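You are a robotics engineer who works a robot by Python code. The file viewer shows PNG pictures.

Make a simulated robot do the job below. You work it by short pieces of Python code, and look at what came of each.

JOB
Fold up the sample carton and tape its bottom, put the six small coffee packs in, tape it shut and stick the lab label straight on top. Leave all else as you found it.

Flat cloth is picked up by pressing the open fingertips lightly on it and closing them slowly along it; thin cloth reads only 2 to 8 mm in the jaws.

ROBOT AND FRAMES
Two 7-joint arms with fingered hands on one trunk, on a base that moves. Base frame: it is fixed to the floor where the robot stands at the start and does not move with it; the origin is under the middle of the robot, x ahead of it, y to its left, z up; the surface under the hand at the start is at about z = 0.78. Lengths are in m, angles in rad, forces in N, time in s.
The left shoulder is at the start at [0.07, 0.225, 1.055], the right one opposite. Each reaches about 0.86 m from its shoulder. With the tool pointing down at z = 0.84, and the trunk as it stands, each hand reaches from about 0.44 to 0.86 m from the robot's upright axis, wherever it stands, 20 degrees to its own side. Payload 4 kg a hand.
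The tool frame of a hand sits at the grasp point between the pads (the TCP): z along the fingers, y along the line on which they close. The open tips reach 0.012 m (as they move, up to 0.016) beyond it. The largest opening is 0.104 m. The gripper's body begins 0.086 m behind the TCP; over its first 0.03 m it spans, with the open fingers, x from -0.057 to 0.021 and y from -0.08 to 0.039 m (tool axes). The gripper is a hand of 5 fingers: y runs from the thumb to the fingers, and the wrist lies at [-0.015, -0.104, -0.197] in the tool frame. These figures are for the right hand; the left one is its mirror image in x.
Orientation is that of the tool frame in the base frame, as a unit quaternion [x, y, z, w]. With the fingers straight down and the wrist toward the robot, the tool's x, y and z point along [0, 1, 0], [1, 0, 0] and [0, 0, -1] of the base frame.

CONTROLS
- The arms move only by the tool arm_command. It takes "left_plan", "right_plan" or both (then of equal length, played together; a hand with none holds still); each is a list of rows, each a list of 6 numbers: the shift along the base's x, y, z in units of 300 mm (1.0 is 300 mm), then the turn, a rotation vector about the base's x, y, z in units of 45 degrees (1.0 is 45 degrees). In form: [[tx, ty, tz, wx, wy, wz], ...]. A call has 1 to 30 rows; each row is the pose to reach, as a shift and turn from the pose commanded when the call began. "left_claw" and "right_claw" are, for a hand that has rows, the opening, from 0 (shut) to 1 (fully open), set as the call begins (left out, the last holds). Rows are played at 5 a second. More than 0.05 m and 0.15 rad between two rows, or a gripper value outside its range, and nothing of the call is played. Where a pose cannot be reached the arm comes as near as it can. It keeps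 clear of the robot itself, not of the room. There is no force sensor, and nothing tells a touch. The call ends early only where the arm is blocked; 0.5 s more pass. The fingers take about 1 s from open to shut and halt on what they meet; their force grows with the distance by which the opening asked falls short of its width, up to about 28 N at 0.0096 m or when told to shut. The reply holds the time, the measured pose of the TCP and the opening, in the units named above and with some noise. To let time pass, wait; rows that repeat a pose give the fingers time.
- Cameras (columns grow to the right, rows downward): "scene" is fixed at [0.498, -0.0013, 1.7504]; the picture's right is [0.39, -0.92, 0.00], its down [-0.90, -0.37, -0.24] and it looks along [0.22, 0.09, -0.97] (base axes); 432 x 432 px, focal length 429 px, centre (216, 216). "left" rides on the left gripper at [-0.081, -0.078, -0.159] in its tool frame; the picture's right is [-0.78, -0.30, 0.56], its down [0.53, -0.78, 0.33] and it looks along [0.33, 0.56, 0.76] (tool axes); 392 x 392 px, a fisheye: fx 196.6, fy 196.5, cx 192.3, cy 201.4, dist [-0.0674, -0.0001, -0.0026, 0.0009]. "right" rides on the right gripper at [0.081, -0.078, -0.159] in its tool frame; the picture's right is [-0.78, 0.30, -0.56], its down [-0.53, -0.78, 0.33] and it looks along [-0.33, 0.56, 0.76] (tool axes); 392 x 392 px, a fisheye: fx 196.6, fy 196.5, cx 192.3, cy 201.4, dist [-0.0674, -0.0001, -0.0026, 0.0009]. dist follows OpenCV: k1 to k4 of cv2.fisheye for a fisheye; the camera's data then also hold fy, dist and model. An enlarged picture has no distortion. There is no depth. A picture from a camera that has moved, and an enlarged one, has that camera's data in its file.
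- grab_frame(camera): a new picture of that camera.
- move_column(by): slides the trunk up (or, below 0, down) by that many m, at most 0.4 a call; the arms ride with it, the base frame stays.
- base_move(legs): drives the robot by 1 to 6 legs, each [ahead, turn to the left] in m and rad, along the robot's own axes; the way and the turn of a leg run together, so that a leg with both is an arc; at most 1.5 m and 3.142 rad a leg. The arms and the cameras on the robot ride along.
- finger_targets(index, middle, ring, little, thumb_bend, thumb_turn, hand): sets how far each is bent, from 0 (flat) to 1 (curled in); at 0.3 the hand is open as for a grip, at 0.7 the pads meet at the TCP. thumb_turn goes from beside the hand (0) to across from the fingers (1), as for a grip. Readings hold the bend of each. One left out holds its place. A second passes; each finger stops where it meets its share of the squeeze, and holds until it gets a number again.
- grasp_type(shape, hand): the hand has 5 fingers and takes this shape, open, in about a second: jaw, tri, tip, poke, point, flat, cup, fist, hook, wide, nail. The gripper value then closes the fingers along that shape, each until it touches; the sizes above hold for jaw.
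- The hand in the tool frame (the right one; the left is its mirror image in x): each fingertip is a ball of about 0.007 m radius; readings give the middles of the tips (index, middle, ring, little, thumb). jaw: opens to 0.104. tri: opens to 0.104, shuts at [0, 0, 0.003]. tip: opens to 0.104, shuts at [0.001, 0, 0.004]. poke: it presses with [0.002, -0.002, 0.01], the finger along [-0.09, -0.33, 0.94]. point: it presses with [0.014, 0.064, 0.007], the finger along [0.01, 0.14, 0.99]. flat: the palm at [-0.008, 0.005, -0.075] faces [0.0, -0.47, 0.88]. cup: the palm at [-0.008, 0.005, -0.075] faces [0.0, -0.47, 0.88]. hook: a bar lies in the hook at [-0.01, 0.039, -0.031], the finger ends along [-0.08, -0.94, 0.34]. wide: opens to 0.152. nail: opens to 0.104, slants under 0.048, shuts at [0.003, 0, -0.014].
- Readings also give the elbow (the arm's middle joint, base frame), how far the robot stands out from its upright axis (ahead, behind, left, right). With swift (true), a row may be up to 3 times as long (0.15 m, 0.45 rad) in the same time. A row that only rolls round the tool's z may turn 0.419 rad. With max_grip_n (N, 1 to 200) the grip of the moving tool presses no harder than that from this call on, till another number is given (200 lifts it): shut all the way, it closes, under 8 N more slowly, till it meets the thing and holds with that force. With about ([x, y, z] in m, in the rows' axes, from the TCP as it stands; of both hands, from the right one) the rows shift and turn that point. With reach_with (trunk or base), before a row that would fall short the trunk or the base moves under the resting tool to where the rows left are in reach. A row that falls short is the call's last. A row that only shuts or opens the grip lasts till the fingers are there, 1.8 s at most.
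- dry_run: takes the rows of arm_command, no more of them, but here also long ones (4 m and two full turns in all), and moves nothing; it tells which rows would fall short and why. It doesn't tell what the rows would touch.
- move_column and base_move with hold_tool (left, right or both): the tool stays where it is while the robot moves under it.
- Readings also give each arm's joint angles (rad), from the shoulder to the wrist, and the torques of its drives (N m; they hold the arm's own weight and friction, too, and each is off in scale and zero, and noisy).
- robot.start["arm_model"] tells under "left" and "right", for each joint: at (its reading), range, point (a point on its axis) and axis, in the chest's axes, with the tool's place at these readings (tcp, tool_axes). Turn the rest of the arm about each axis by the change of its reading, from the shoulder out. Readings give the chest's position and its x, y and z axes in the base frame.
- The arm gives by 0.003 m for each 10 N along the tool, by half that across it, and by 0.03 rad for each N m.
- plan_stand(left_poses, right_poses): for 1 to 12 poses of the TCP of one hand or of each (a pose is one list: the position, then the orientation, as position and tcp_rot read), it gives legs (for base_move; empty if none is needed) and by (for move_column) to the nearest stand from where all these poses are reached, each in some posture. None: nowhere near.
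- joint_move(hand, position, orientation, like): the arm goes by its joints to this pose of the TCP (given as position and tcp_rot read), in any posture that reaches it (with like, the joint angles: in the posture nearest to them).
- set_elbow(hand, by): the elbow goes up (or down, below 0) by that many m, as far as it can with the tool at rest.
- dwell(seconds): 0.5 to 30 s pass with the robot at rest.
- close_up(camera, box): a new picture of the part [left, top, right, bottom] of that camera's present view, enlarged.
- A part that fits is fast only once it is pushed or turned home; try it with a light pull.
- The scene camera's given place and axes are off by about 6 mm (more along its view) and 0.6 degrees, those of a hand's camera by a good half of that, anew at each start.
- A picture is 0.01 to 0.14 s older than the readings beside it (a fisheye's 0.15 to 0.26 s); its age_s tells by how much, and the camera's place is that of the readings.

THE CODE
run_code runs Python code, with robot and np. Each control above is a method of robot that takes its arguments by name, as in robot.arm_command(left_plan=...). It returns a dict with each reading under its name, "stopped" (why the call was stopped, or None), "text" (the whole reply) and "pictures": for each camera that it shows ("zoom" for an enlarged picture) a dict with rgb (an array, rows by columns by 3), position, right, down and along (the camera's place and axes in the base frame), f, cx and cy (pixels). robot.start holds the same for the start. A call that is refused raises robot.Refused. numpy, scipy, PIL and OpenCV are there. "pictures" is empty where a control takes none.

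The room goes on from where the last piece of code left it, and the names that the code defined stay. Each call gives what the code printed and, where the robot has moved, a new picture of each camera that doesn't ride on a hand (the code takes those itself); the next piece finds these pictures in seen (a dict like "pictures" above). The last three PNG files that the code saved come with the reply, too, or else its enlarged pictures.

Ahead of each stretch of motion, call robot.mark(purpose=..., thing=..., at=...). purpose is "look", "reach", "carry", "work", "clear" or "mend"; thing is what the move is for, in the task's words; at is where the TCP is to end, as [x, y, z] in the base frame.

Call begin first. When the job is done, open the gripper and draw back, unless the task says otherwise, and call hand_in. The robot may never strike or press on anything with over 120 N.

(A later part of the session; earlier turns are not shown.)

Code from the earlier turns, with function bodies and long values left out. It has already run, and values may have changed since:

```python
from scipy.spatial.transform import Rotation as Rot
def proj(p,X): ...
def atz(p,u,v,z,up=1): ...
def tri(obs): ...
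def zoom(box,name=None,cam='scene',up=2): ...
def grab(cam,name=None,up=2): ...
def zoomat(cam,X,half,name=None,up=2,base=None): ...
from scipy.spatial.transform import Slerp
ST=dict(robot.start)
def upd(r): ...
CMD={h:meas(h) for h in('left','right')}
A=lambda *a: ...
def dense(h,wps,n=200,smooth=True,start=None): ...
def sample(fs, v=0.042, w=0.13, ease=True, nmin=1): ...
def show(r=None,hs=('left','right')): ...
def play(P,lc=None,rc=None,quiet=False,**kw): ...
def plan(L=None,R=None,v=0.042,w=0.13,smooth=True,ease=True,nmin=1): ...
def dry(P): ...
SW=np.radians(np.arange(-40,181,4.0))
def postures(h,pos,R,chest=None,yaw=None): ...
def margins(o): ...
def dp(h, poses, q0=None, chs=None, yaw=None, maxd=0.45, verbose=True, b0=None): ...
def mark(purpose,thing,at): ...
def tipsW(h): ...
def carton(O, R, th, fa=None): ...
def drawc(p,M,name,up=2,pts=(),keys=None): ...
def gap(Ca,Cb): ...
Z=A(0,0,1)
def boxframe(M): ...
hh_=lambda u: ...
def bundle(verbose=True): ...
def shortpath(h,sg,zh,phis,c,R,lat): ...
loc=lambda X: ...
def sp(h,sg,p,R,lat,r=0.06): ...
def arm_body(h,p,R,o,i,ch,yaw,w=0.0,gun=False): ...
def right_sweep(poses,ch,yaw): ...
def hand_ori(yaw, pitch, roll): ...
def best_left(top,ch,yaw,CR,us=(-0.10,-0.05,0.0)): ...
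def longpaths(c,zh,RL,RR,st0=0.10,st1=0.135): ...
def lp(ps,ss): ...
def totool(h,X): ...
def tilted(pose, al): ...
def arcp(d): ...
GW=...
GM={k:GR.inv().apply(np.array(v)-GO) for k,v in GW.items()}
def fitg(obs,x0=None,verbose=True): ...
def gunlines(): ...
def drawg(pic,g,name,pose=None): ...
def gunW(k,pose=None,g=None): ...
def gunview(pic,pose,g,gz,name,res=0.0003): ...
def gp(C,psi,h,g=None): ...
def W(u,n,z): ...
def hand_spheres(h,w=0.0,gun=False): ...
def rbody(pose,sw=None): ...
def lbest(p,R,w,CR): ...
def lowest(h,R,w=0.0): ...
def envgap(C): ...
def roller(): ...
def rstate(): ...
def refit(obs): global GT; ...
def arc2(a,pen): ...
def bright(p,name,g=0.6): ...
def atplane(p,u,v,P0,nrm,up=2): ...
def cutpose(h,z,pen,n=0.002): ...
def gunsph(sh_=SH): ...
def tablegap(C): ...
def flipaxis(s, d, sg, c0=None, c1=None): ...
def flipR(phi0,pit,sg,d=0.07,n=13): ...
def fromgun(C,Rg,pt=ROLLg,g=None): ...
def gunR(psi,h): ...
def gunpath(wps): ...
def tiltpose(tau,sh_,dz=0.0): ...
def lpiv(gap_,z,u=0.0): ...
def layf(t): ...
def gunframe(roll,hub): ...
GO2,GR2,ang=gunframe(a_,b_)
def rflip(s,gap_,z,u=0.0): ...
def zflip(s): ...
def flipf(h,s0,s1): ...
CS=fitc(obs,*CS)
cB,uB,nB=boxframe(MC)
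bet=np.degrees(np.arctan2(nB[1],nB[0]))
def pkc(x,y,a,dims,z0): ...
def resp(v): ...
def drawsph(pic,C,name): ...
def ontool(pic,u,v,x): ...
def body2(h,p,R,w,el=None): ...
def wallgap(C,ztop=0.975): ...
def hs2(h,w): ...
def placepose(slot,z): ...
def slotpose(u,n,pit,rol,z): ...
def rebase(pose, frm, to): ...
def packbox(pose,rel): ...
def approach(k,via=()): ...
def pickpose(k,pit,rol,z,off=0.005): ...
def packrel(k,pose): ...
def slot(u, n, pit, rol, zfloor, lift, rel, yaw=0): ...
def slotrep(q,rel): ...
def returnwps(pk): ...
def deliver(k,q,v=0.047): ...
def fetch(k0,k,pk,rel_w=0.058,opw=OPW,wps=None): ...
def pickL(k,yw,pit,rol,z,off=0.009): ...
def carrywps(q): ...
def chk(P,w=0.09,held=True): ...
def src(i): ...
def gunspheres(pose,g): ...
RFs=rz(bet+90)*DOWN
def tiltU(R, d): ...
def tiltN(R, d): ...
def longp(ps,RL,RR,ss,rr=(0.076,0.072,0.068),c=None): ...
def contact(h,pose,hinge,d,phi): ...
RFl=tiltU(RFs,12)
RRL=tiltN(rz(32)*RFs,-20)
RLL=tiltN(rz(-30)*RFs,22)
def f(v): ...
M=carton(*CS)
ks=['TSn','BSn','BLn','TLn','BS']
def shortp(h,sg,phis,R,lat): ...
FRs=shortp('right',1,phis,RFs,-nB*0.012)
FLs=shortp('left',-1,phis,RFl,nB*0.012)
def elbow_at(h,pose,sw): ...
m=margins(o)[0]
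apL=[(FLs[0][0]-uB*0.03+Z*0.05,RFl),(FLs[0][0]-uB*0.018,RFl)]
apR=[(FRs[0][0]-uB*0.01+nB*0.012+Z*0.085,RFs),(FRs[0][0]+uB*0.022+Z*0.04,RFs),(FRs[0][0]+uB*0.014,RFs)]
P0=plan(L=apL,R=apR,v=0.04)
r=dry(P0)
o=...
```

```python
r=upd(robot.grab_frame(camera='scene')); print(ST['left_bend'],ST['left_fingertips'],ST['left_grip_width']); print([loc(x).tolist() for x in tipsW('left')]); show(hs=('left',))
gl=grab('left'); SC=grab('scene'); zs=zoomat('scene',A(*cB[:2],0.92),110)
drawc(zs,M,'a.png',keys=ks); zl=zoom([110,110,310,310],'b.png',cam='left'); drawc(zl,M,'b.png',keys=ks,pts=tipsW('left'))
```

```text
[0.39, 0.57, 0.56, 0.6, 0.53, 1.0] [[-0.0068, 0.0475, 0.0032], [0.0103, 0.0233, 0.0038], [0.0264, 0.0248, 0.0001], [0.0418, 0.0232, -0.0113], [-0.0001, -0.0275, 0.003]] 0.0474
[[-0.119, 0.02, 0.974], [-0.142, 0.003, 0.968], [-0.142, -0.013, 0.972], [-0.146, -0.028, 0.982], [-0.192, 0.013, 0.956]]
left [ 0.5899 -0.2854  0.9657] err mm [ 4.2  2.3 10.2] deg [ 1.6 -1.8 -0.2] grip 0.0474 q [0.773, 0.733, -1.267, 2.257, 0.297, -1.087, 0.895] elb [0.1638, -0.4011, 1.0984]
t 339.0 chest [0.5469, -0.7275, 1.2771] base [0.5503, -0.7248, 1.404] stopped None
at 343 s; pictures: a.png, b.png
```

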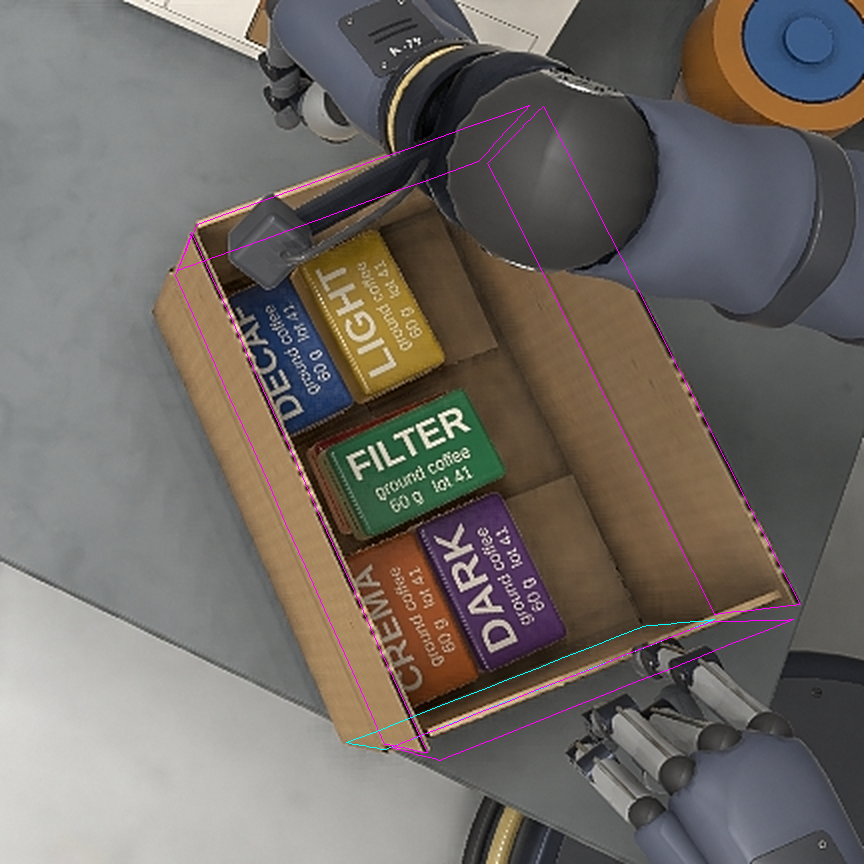

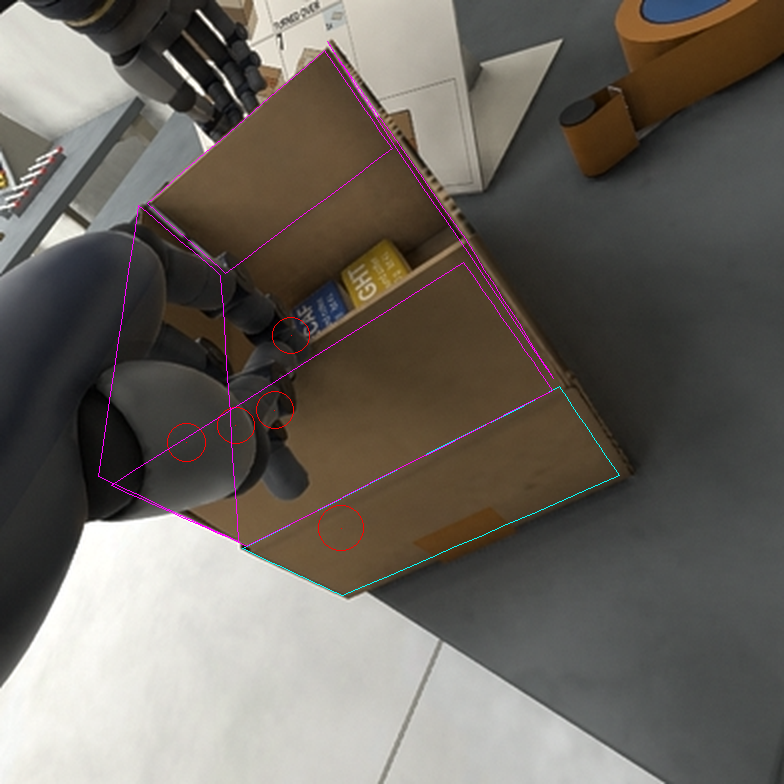

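```python
mark('mend','sample carton (free the finger from the flap edge)',apL[-1][0]+Z*0.035)
pL=apL[-1][0]
play({'left':[(pL+Z*0.018,RFl),(pL+Z*0.035,RFl),(pL+Z*0.035-uB*0.004,RFl)]},lc=0.0)
print(ST['left_bend'],ST['left_grip_width'],[loc(x).tolist() for x in tipsW('left')])
```

```text
left [ 0.5837 -0.2897  0.9907] err mm [0.9 0.8 0.2] deg [ 0.2 -0.1 -0.2] grip 0.0025 q [0.834, 0.73, -1.236, 2.307, 0.407, -1.189, 0.88] elb [0.1677, -0.3889, 1.1081]
t 344.1 chest [0.5468, -0.7248, 1.2765] base [0.5503, -0.7248, 1.404] stopped None
[0.59, 0.71, 0.7, 0.7, 0.7, 1.0] 0.0025 [[-0.152, 0.019, 0.991], [-0.171, 0.001, 0.987], [-0.167, -0.015, 0.991], [-0.167, -0.029, 1.004], [-0.175, 0.014, 0.987]]
at 344 s; pictures: scene
```

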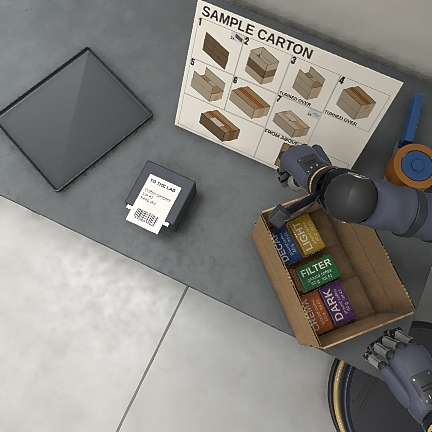

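```python
P0=plan(L=[(FLs[0][0]-uB*0.016,RFl)],R=[(FRs[0][0]+uB*0.010,RFs)],v=0.02)
P1=sample({'left':dense('left',FLs[:7],start=P0['left'][-1]),'right':dense('right',FRs[:7],start=P0['right'][-1])},v=0.016)
P={h:P0[h]+P1[h] for h in P0}; r=dry(P)
if 'every row' in r['text']:
    mark('work','sample carton (fold the short flaps)',FRs[6][0])
    play(P,lc=0.0); print(ST['left_bend'],ST['right_bend'])
    gl=grab('left'); gr=grab('right'); zs=zoomat('scene',A(*cB[:2],0.92),110)
    M2=carton(CS[0],CS[1],CS[2],{**CS[3],'TSn':90,'BSn':90}); drawc(zs,M2,'a.png',keys=ks); drawc(gl,M2,'b.png',keys=ks); drawc(gr,M2,'c.png',keys=ks)
```

```text
12 rows: every row is in reach
left fingertips at the last pose, as now bent (base frame): [[0.676, -0.205, 0.896], [0.651, -0.206, 0.892], [0.642, -0.193, 0.896], [0.631, -0.182, 0.909], [0.656, -0.218, 0.892]]
right fingertips at the last pose, as now bent (base frame): [[0.733, -0.094, 0.891], [0.748, -0.105, 0.891], [0.76, -0.116, 0.894], [0.772, -0.125, 0.907], [0.745, -0.093, 0.897]]
left [ 0.6581 -0.2165  0.8973] err mm [ 2.  -0.3  1.9] deg [ 0.3 -0.3 -0.3] grip 0.0001 q [0.806, 0.471, -1.304, 1.799, 0.319, -0.925, 0.801] elb [0.2441, -0.3754, 1.0706]
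right [ 0.7373 -0.0984  0.8975] err mm [-0.   1.2  3.5] deg [ 0.1 -0.1 -0.2] grip 0.0 q [0.731, -0.019, -0.651, 1.187, -0.19, -1.555, 1.169] elb [0.8015, -0.4635, 1.0408]
t 347.0 chest [0.5457, -0.7278, 1.2768] base [0.5503, -0.7249, 1.404] stopped None
[0.7, 0.72, 0.71, 0.71, 0.7, 1.0] [0.7, 0.72, 0.71, 0.71, 0.74, 1.0]
at 348 s; pictures: scene, a.png, b.png, c.png
```

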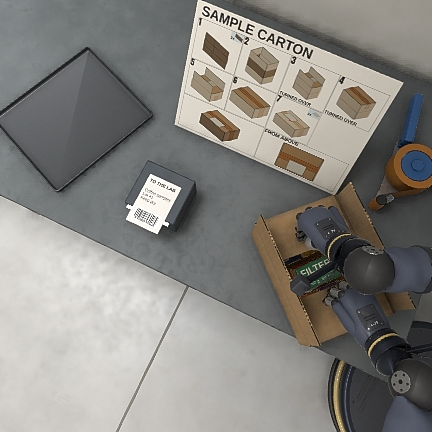

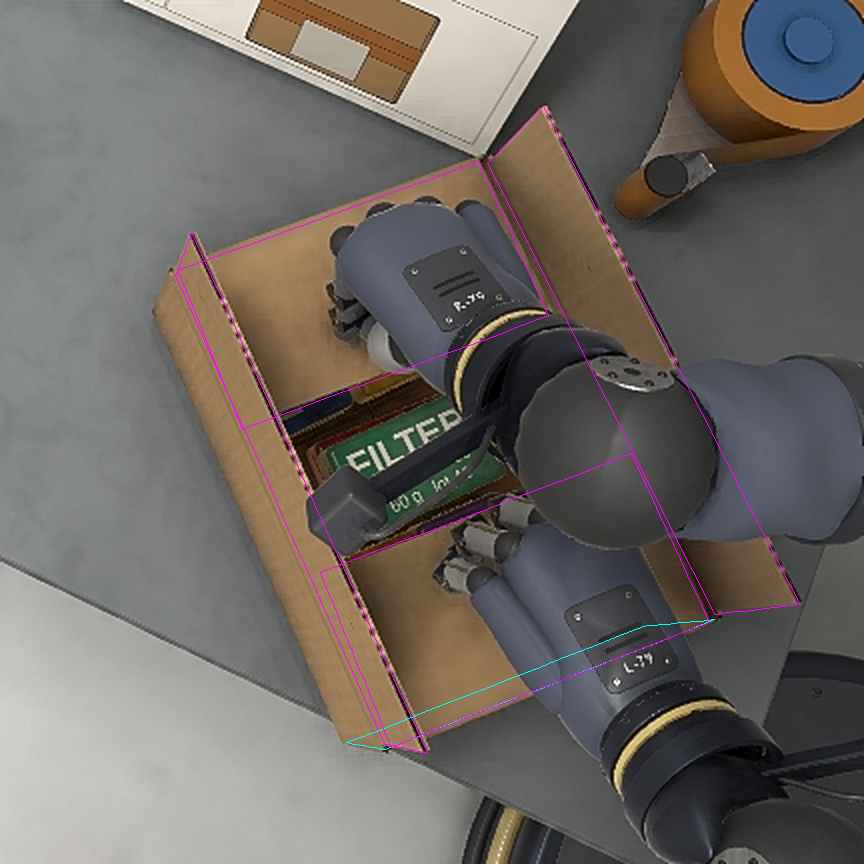

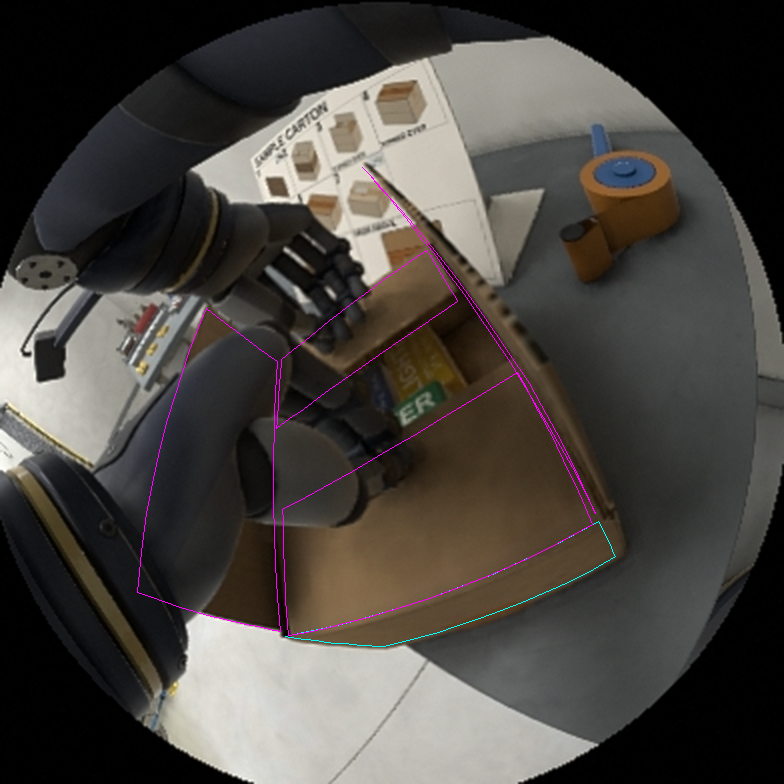

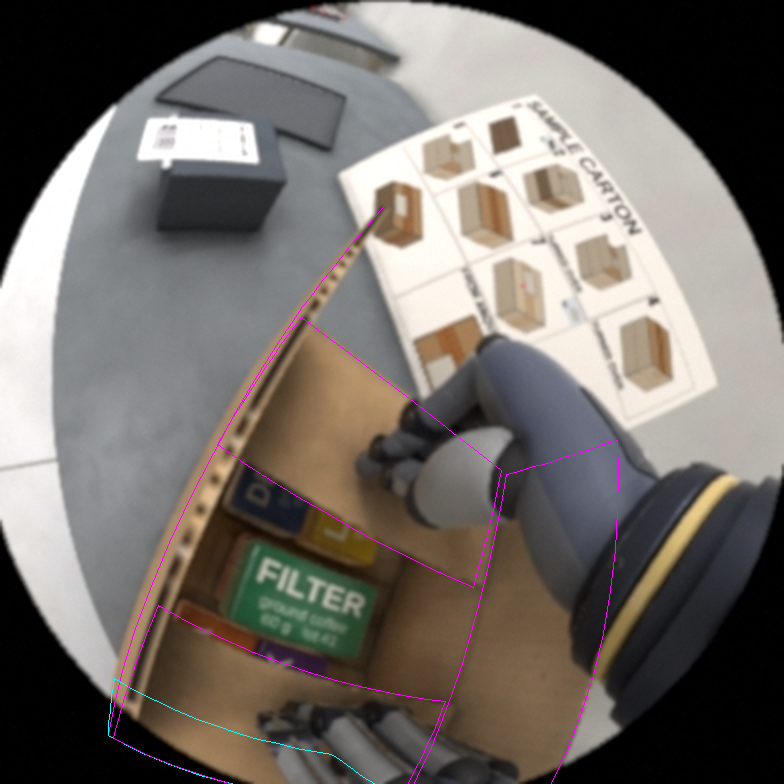

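```python
ph2=np.array([105,118,131.])
FR2=shortp('right',1,ph2,RFs,-nB*0.012); FL2=shortp('left',-1,ph2,RFl,nB*0.012)
FR2[-1]=(FR2[-1][0]-Z*0.003+uB*0.001,RFs); FL2[-1]=(FL2[-1][0]-Z*0.003-uB*0.002,RFl)
P=plan(L=FL2,R=FR2,v=0.010); r=dry(P)
print(wallgap(body2('right',*FR2[-1],0,el=np.array(ST['right_elbow'])-Z*0.02)))
if 'every row' in r['text']:
    mark('work','sample carton (fold the short flaps)',FR2[-1][0]); play(P)
    gl=grab('left'); gr=grab('right')
    M2=carton(CS[0],CS[1],CS[2],{**CS[3],'TSn':127,'BSn':127}); drawc(gl,M2,'b.png',keys=['TSn','BSn']); drawc(gr,M2,'c.png',keys=['TSn','BSn'])
```

```text
6 rows: every row is in reach
left fingertips at the last pose, as now bent (base frame): [[0.664, -0.22, 0.85], [0.647, -0.214, 0.851], [0.636, -0.199, 0.852], [0.625, -0.188, 0.866], [0.655, -0.219, 0.852]]
right fingertips at the last pose, as now bent (base frame): [[0.737, -0.09, 0.848], [0.751, -0.102, 0.848], [0.765, -0.111, 0.851], [0.777, -0.12, 0.863], [0.749, -0.09, 0.854]]
{'far': 0.005037312678082795, 'near': 0.04982623791887682, 'TL': 0.023960659293603442, 'BL': 0.023272770212579365}
left [ 0.6563 -0.2197  0.8566] err mm [4.1 0.4 3.6] deg [ 0.3 -0.3 -0.2] grip 0.0001 q [0.749, 0.463, -1.335, 1.726, 0.236, -0.836, 0.831] elb [0.2457, -0.3884, 1.0554]
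right [ 0.7401 -0.0954  0.8541] err mm [-1.8 -0.4  3.3] deg [ 0.3 -0.2  0. ] grip 0.0 q [0.721, -0.019, -0.682, 1.072, -0.19, -1.436, 1.223] elb [0.8008, -0.463, 1.0396]
t 349.3 chest [0.5454, -0.7266, 1.2769] base [0.5503, -0.7248, 1.404] stopped None
at 350 s; pictures: scene, b.png, c.png
```

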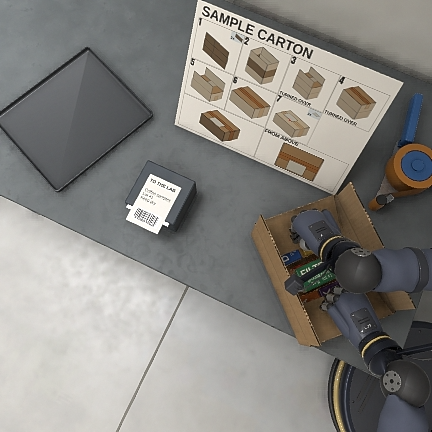

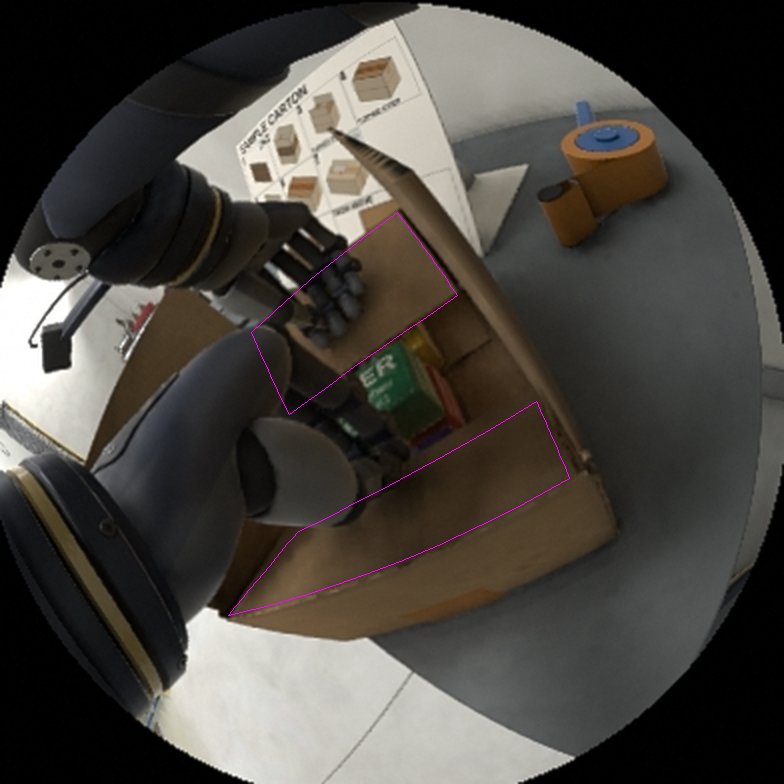

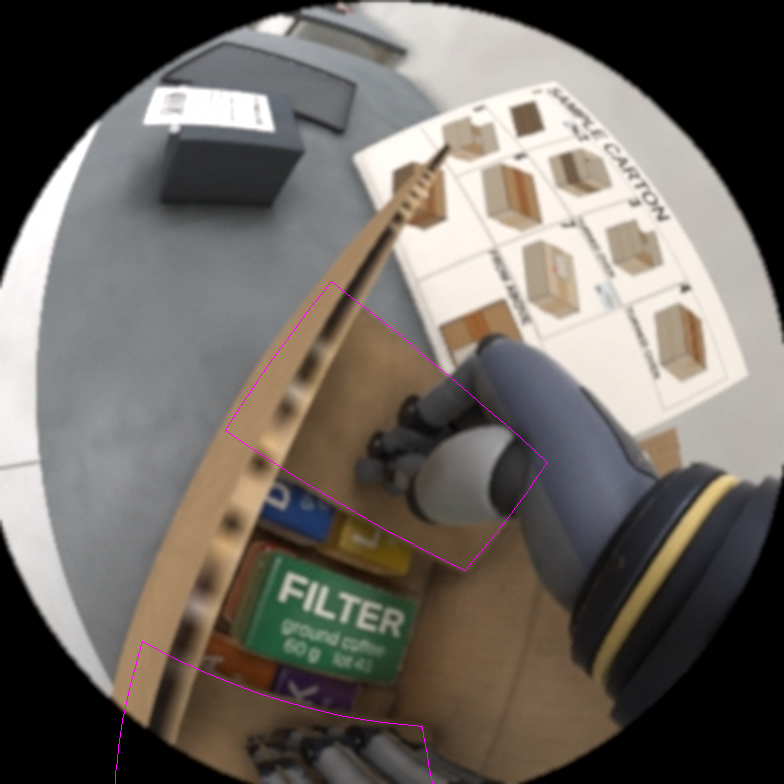

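```python
ps_=[0,20,40,55,70,80,88]
Ls,Rs=longp(ps_,RLL,RRL,[0,0,0,0,0.008,0.015,0.02],rr=(0.071,0.072,0.07))
Ls=[(p-Z*np.interp(a,[40,88],[0,0.003]),R) for (p,R),a in zip(Ls,ps_)]; Rs=[(p-Z*np.interp(a,[40,88],[0,0.003]),R) for (p,R),a in zip(Rs,ps_)]
sL=Slerp([0,1],Rot.concatenate([RFl,RLL])); sR=Slerp([0,1],Rot.concatenate([RFs,RRL]))
wl=[(W(-0.068,0.012,0.90),RFl),(W(-0.066,0.005,0.97),RFl),(W(-0.05,-0.045,1.012),sL(0.3)),(W(-0.02,-0.112,1.008),sL(0.8)),(Ls[0][0]-nB*0.016,RLL)]
wr=[(W(0.068,-0.012,0.90),RFs),(W(0.068,-0.005,0.97),RFs),(W(0.055,0.045,1.012),sR(0.3)),(W(0.02,0.112,1.008),sR(0.8)),(Rs[0][0]+nB*0.016,RRL)]
P0=plan(L=wl,R=wr,v=0.036)
def lg(C): g=wallgap(C); return round(min(g['TL'],g['BL']),3)
print([lg(body2('left',*q,0)) for q in P0['left']]); print([lg(body2('right',*q,0)) for q in P0['right']])
print([round(float(gap(body2('left',*a,0),body2('right',*b,0))),3) for a,b in zip(P0['left'],P0['right'])])
P1=sample({'left':dense('left',Ls,start=wl[-1]),'right':dense('right',Rs,start=wr[-1])},v=0.015)
r=dry({h:P0[h]+P1[h] for h in P0})
for h in P0: dp(h,P0[h]+P1[h],q0=ST[h+'_joint angles'])
```

```text
[0.044, 0.044, 0.043, 0.042, 0.036, 0.029, 0.024, 0.025, 0.017, 0.015, 0.016]
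[0.044, 0.043, 0.043, 0.042, 0.036, 0.028, 0.023, 0.025, 0.017, 0.015, 0.015]
[0.046, 0.041, 0.04, 0.039, 0.047, 0.061, 0.103, 0.175, 0.203, 0.211, 0.213]
22 rows: every row is in reach
left fingertips at the last pose, as now bent (base frame): [[0.686, -0.154, 0.899], [0.673, -0.142, 0.893], [0.669, -0.126, 0.89], [0.664, -0.107, 0.897], [0.676, -0.152, 0.898]]
right fingertips at the last pose, as now bent (base frame): [[0.712, -0.165, 0.899], [0.729, -0.167, 0.894], [0.746, -0.166, 0.892], [0.764, -0.17, 0.899], [0.724, -0.156, 0.905]]
left margin 0.46
   0 40 [ 0.49  0.33 -0.94  1.75  0.26 -0.97  0.43]
   3 28 [ 0.51  0.2  -0.68  1.89  0.37 -1.29  0.22]
   7 24 [ 0.82  0.19 -0.39  1.26  1.09 -1.4  -0.49]
   10 24 [ 1.02  0.1  -0.42  0.65  1.27 -1.37 -0.92]
   14 24 [ 0.9   0.09 -0.45  0.89  1.23 -1.35 -0.76]
   17 24 [ 0.83  0.07 -0.49  0.97  1.2  -1.3  -0.71]
   21 24 [ 0.76  0.06 -0.51  1.    1.19 -1.24 -0.73]
right margin 0.36
   0 52 [ 0.9   0.14 -1.08  1.12  0.18 -1.49  1.45]
   3 84 [ 1.34  0.31 -1.54  1.38  0.71 -1.55  1.7 ]
   7 84 [ 1.21  0.88 -1.45  2.09  0.54 -1.27  1.62]
   10 88 [ 1.04  1.   -1.52  2.14  0.27 -0.98  1.67]
   14 88 [ 1.16  0.85 -1.61  2.04  0.31 -1.02  1.72]
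   17 88 [ 1.17  0.72 -1.65  1.91  0.28 -1.01  1.76]
   21 88 [ 1.12  0.65 -1.67  1.76  0.23 -0.93  1.78]
at 350 s; pictures: scene
```

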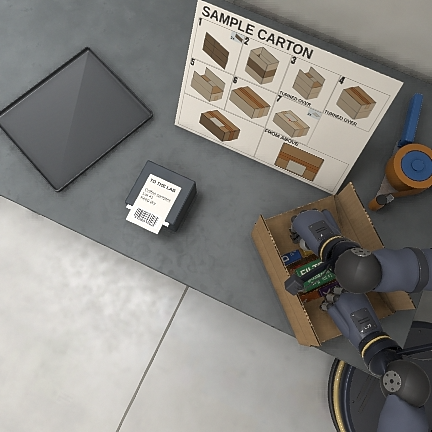

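```python
mark('reach','sample carton (long flaps)',Rs[0][0]); play(P0)
gl=grab('left'); gr=grab('right'); zs=zoomat('scene',A(*cB[:2],0.92),110)
M2=carton(CS[0],CS[1],CS[2],{**CS[3],'TSn':90,'BSn':90}); drawc(zs,M2,'a.png',keys=ks); drawc(gl,M2,'b.png',keys=ks); drawc(gr,M2,'c.png',keys=ks)
```

```text
left [ 0.6078 -0.0703  0.9541] err mm [ 0.2 -0.3 -1.4] deg [-0.  -0.3 -0.1] grip 0.0001 q [1.14, 0.258, -1.042, 0.679, 1.869, -1.164, -0.915] elb [0.319, -0.3155, 1.1496]
right [ 0.7876 -0.2463  0.9553] err mm [ 1.1  0.1 -0.2] deg [-0.2 -0.   0.1] grip 0.0 q [0.185, 0.538, -0.401, 2.15, 0.284, -1.223, 0.806] elb [0.9525, -0.6495, 0.9964]
t 352.3 chest [0.5471, -0.7254, 1.2755] base [0.5503, -0.7248, 1.404] stopped None
at 352 s; pictures: scene, a.png, b.png, c.png
```

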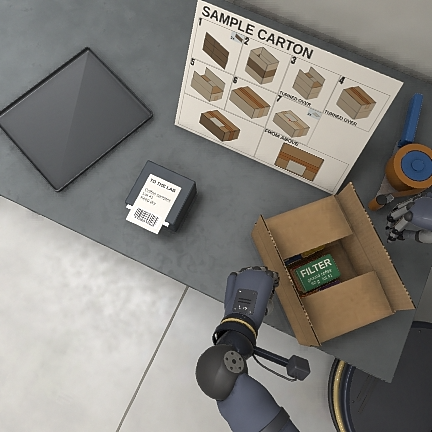

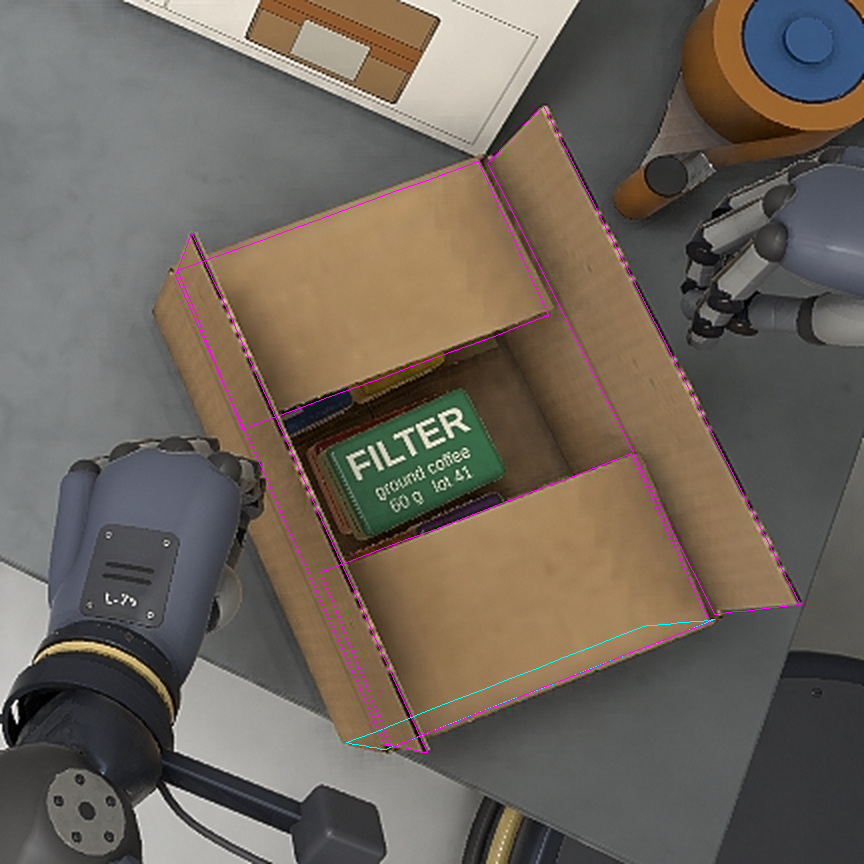

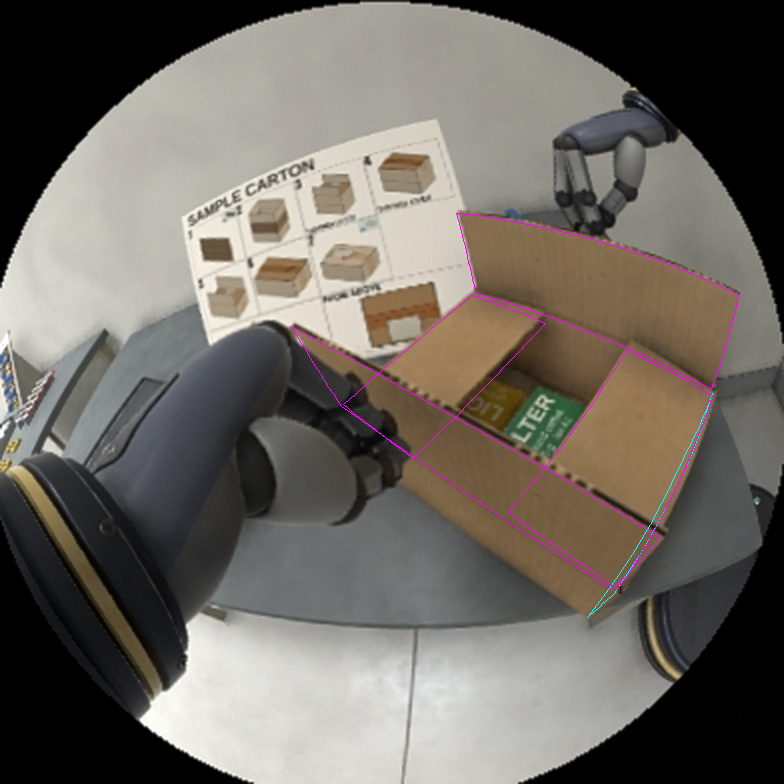

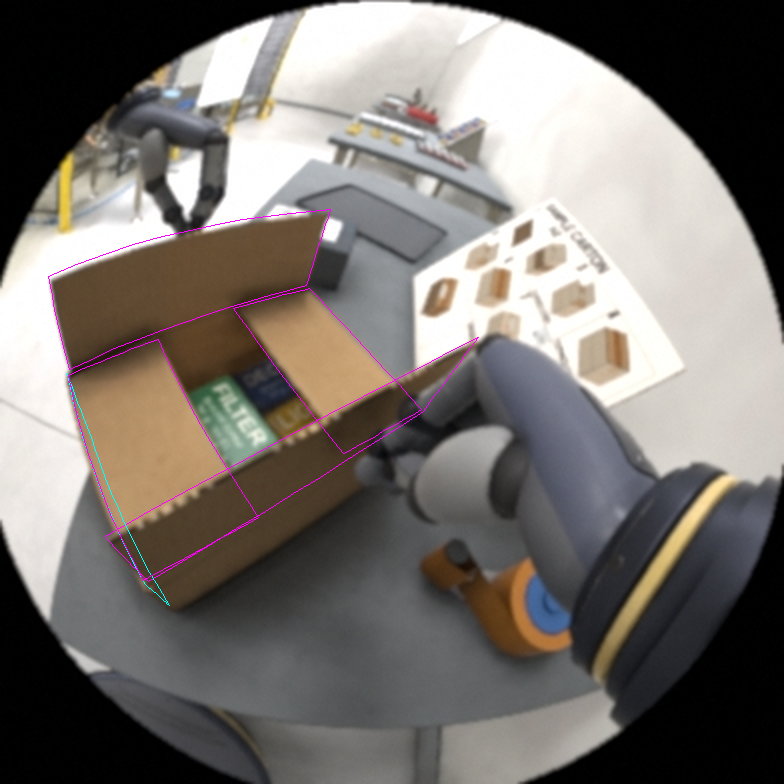

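```python
P1=sample({'left':dense('left',Ls),'right':dense('right',Rs)},v=0.015); r=dry(P1)
if 'every row' in r['text']:
    mark('work','sample carton (fold the long flaps)',Rs[-1][0]); play(P1)
    gl=grab('left'); gr=grab('right'); zs=zoomat('scene',A(*cB[:2],0.92),110)
    M2=carton(CS[0],CS[1],CS[2],{**CS[3],'TSn':90,'BSn':90,'BLn':88,'TLn':88}); k2=['BLn','TLn','BS']; drawc(zs,M2,'a.png',keys=k2); drawc(gl,M2,'b.png',keys=k2); drawc(gr,M2,'c.png',keys=k2)
    print([loc(x).tolist() for x in tipsW('left')]); print([loc(x).tolist() for x in tipsW('right')])
```

```text
11 rows: every row is in reach
left fingertips at the last pose, as now bent (base frame): [[0.686, -0.154, 0.898], [0.673, -0.141, 0.894], [0.672, -0.125, 0.89], [0.668, -0.106, 0.898], [0.679, -0.149, 0.9]]
right fingertips at the last pose, as now bent (base frame): [[0.712, -0.164, 0.899], [0.729, -0.166, 0.894], [0.746, -0.166, 0.892], [0.764, -0.17, 0.899], [0.724, -0.156, 0.905]]
left [ 0.6747 -0.1478  0.9044] err mm [0.  2.4 4.8] deg [ 0.6 -0.3  0.1] grip 0.0001 q [0.984, 0.283, -1.138, 1.018, 1.749, -0.916, -0.691] elb [0.3086, -0.3342, 1.1054]
right [ 0.7177 -0.1659  0.9051] err mm [-1.1 -0.3  5.6] deg [ 0.2 -0.2  0.1] grip 0.0 q [0.347, 0.281, -0.565, 1.777, 0.096, -1.101, 0.815] elb [0.8804, -0.5868, 0.9792]
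t 355.0 chest [0.5465, -0.726, 1.276] base [0.5503, -0.7248, 1.404] stopped None
[[-0.014, -0.021, 0.906], [-0.008, -0.035, 0.901], [0.008, -0.044, 0.896], [0.019, -0.059, 0.903], [0.01, -0.019, 0.915]]
[[0.004, 0.017, 0.905], [0.015, 0.029, 0.901], [0.024, 0.043, 0.9], [0.037, 0.056, 0.904], [0.019, 0.017, 0.911]]
at 355 s; pictures: scene, a.png, b.png, c.png
```

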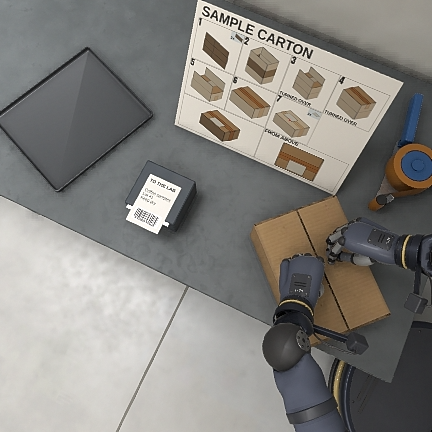

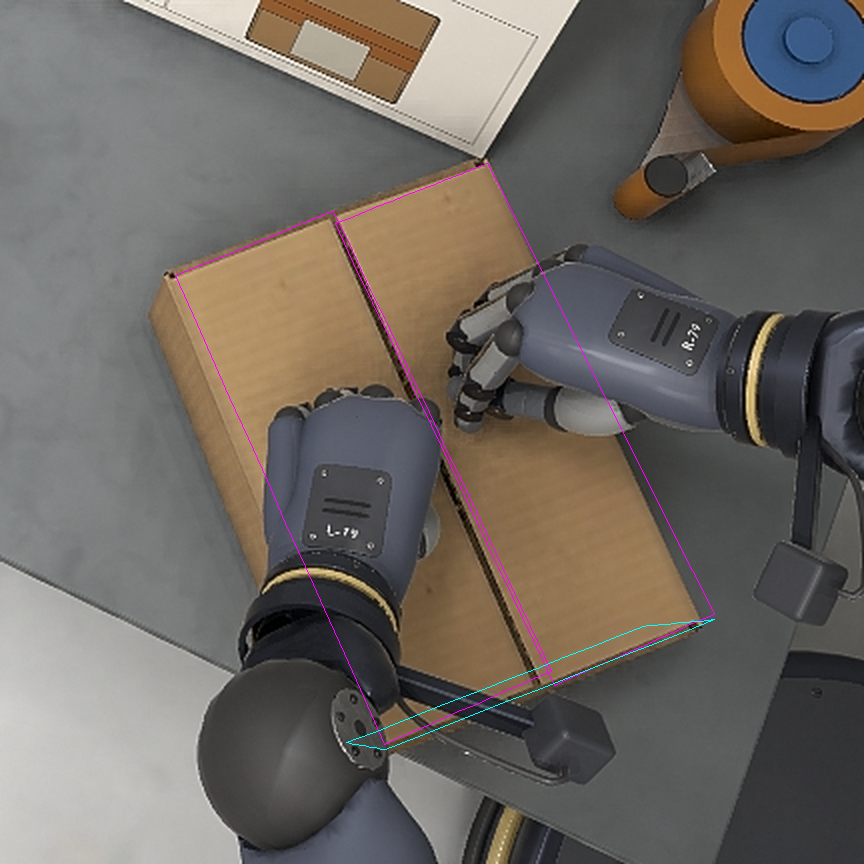

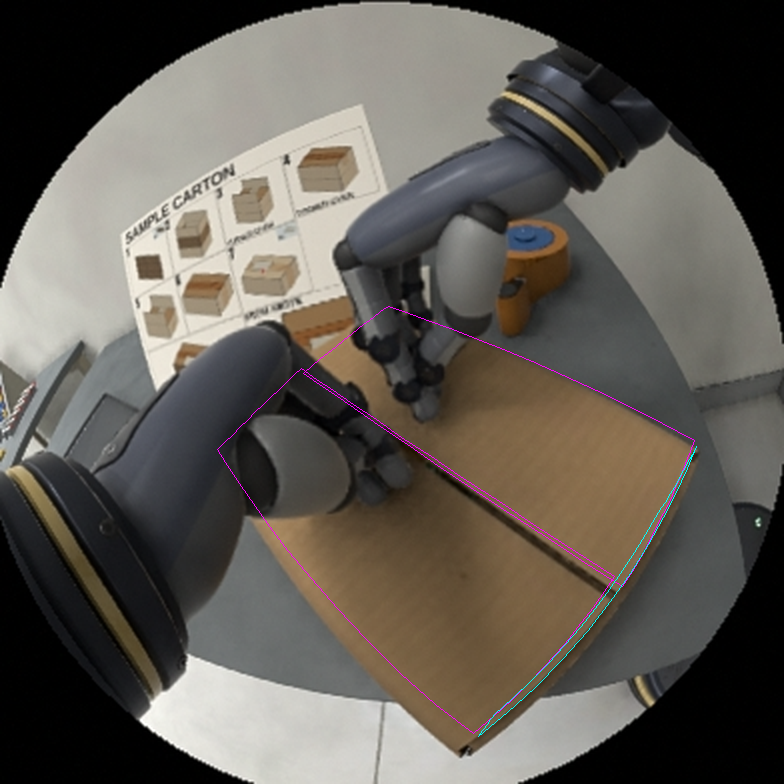

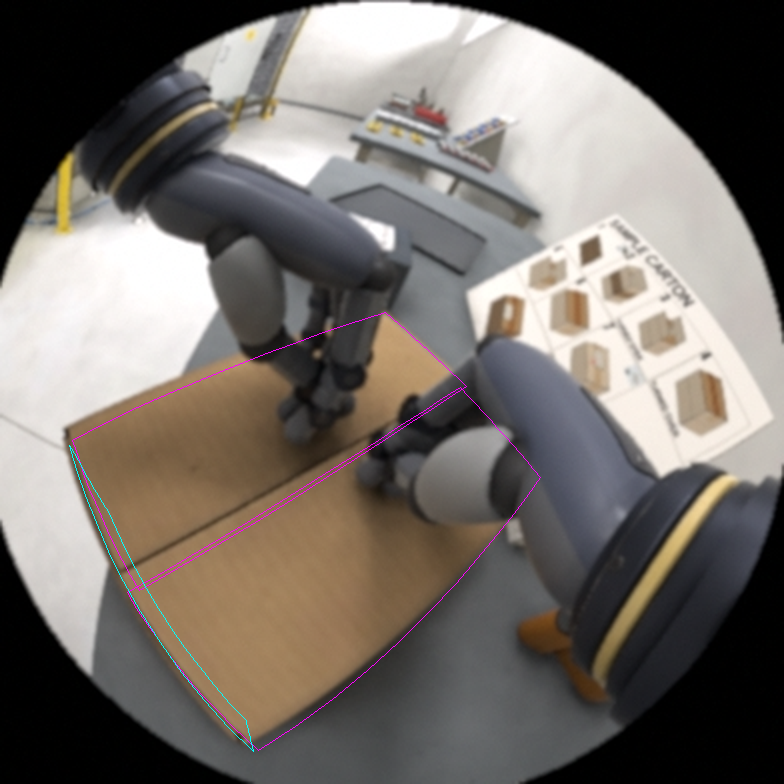

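```python
zA=zoomat('scene',W(0.13,0,0.885),55,'a.png'); zB=zoomat('scene',W(-0.13,0,0.885),55,'b.png'); zC=zoom([215,205,385,375+10-10],'c.png',cam='left')
```

```text
at 355 s; pictures: a.png, b.png, c.png
```

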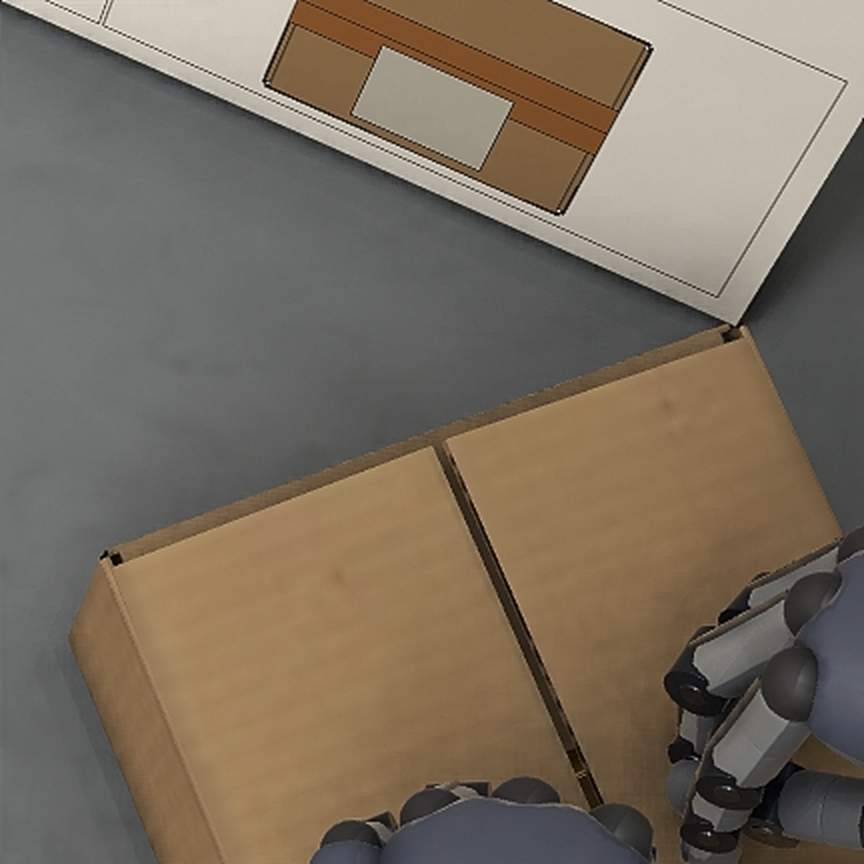

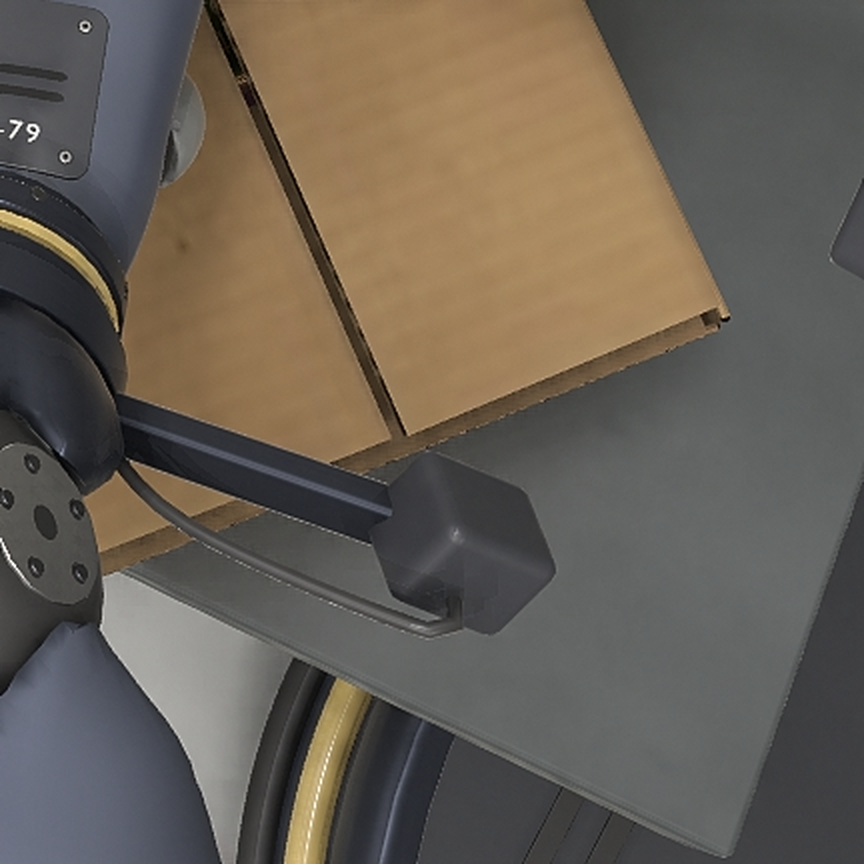

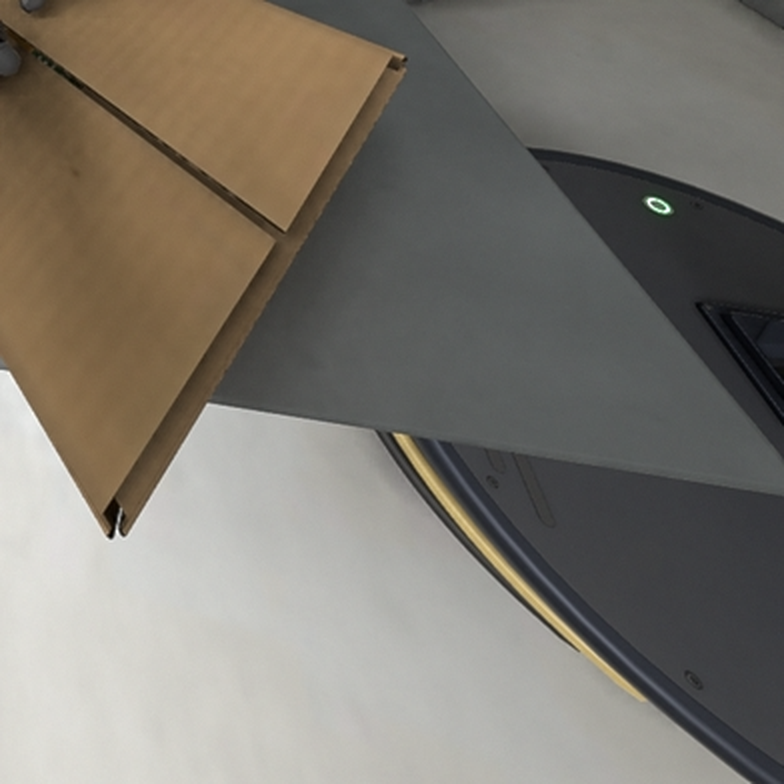

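```python
for nm,o_ in(('TL tip near',[(zB,406,435,2),(zC,286,230,2)]),('BL tip near',[(zB,390,440,2),(zC,274,239,2)]),('corner near right',[(zB,728,318,2),(zC,407,59,2)]),('TL hinge near',[(zB,716,309,2),(zC,393,54,2)])):
    X,e=tri(o_); print(nm,loc(X),e)
print('far seam',loc(atz(zA,440,444,0.888,2)),'far edge',loc(atz(zA,437,432,0.883,2)),'far-left',loc(atz(zA,104,552,0.884,2)),'far-right',loc(atz(zA,742,326,0.884,2)))
print('near seam',loc(atz(zB,398,438,0.888,2)),'near edge',loc(atz(zB,405,452,0.883,2)),'near-right',loc(atz(zB,728,320,0.884,2)))
print('near-left',loc(atz(zC,118,540,0.884,2)),'near edge L',loc(atz(zC,294,252,0.883,2)))
```

```text
TL tip near [-0.131  0.001  0.865] [0.0016, 0.0016]
BL tip near [-0.13  -0.003  0.864] [0.0009, 0.0009]
corner near right [-0.134  0.08   0.889] [0.0012, 0.0012]
TL hinge near [-0.13   0.077  0.893] [0.0008, 0.0008]
far seam [ 0.127 -0.     0.888] far edge [0.131 0.002 0.883] far-left [ 0.134 -0.093  0.884] far-right [0.127 0.09  0.884]
near seam [-0.128 -0.009  0.888] near edge [-0.132 -0.007  0.883] near-right [-0.134  0.081  0.884]
near-left [-0.131 -0.1    0.884] near edge L [-0.134 -0.007  0.883]
at 355 s; pictures: none, as the robot has not moved
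```

```python
cB=W(-0.001,-0.005,0); bet=bet-1.85; nB=A(np.cos(np.radians(bet)),np.sin(np.radians(bet)),0); uB=np.cross(Z,nB); psi=bet+180
print(cB,bet,uB)
print('far seam',loc(atz(zA,440,444,0.888,2)),'near seam',loc(atz(zB,398,438,0.888,2)),'far edge',loc(atz(zA,437,432,0.883,2)),'near edge',loc(atz(zB,405,452,0.883,2)))
zsG=zoomat('scene',A(0.98,-0.26,0.82),55,'b.png')
print(GW)
for k in('roll','hub','hn','hf'): print(k,((proj(zsG,GO2+GR2.apply(GM[k]))+.5)*2-.5).round())
```

```text
[ 0.6925 -0.1551  0.    ] -46.437209258039914 [ 0.7246  0.6891 -0.    ]
far seam [0.128 0.001 0.888] near seam [-0.127  0.     0.888] far edge [0.132 0.003 0.883] near edge [-0.131  0.002  0.883]
{'roll': (0.8751, -0.2543, 0.8345), 'hub': (0.9858, -0.3034, 0.8367), 'hn': (1.0451, -0.2698, 0.8216), 'hf': (1.174, -0.259, 0.822), 'bt': (0.8892, -0.2786, 0.8336), 'bb': (0.8967, -0.2684, 0.8338), 'btb': (0.8895, -0.2788, 0.7837), 'pc': (1.0616, -0.3092, 0.783), 'pc2': (1.0543, -0.2525, 0.783)}
roll [468. 626.]
hub [755. 353.]
hn [682. 157.]
hf [ 777. -213.]
at 355 s; pictures: b.png
```

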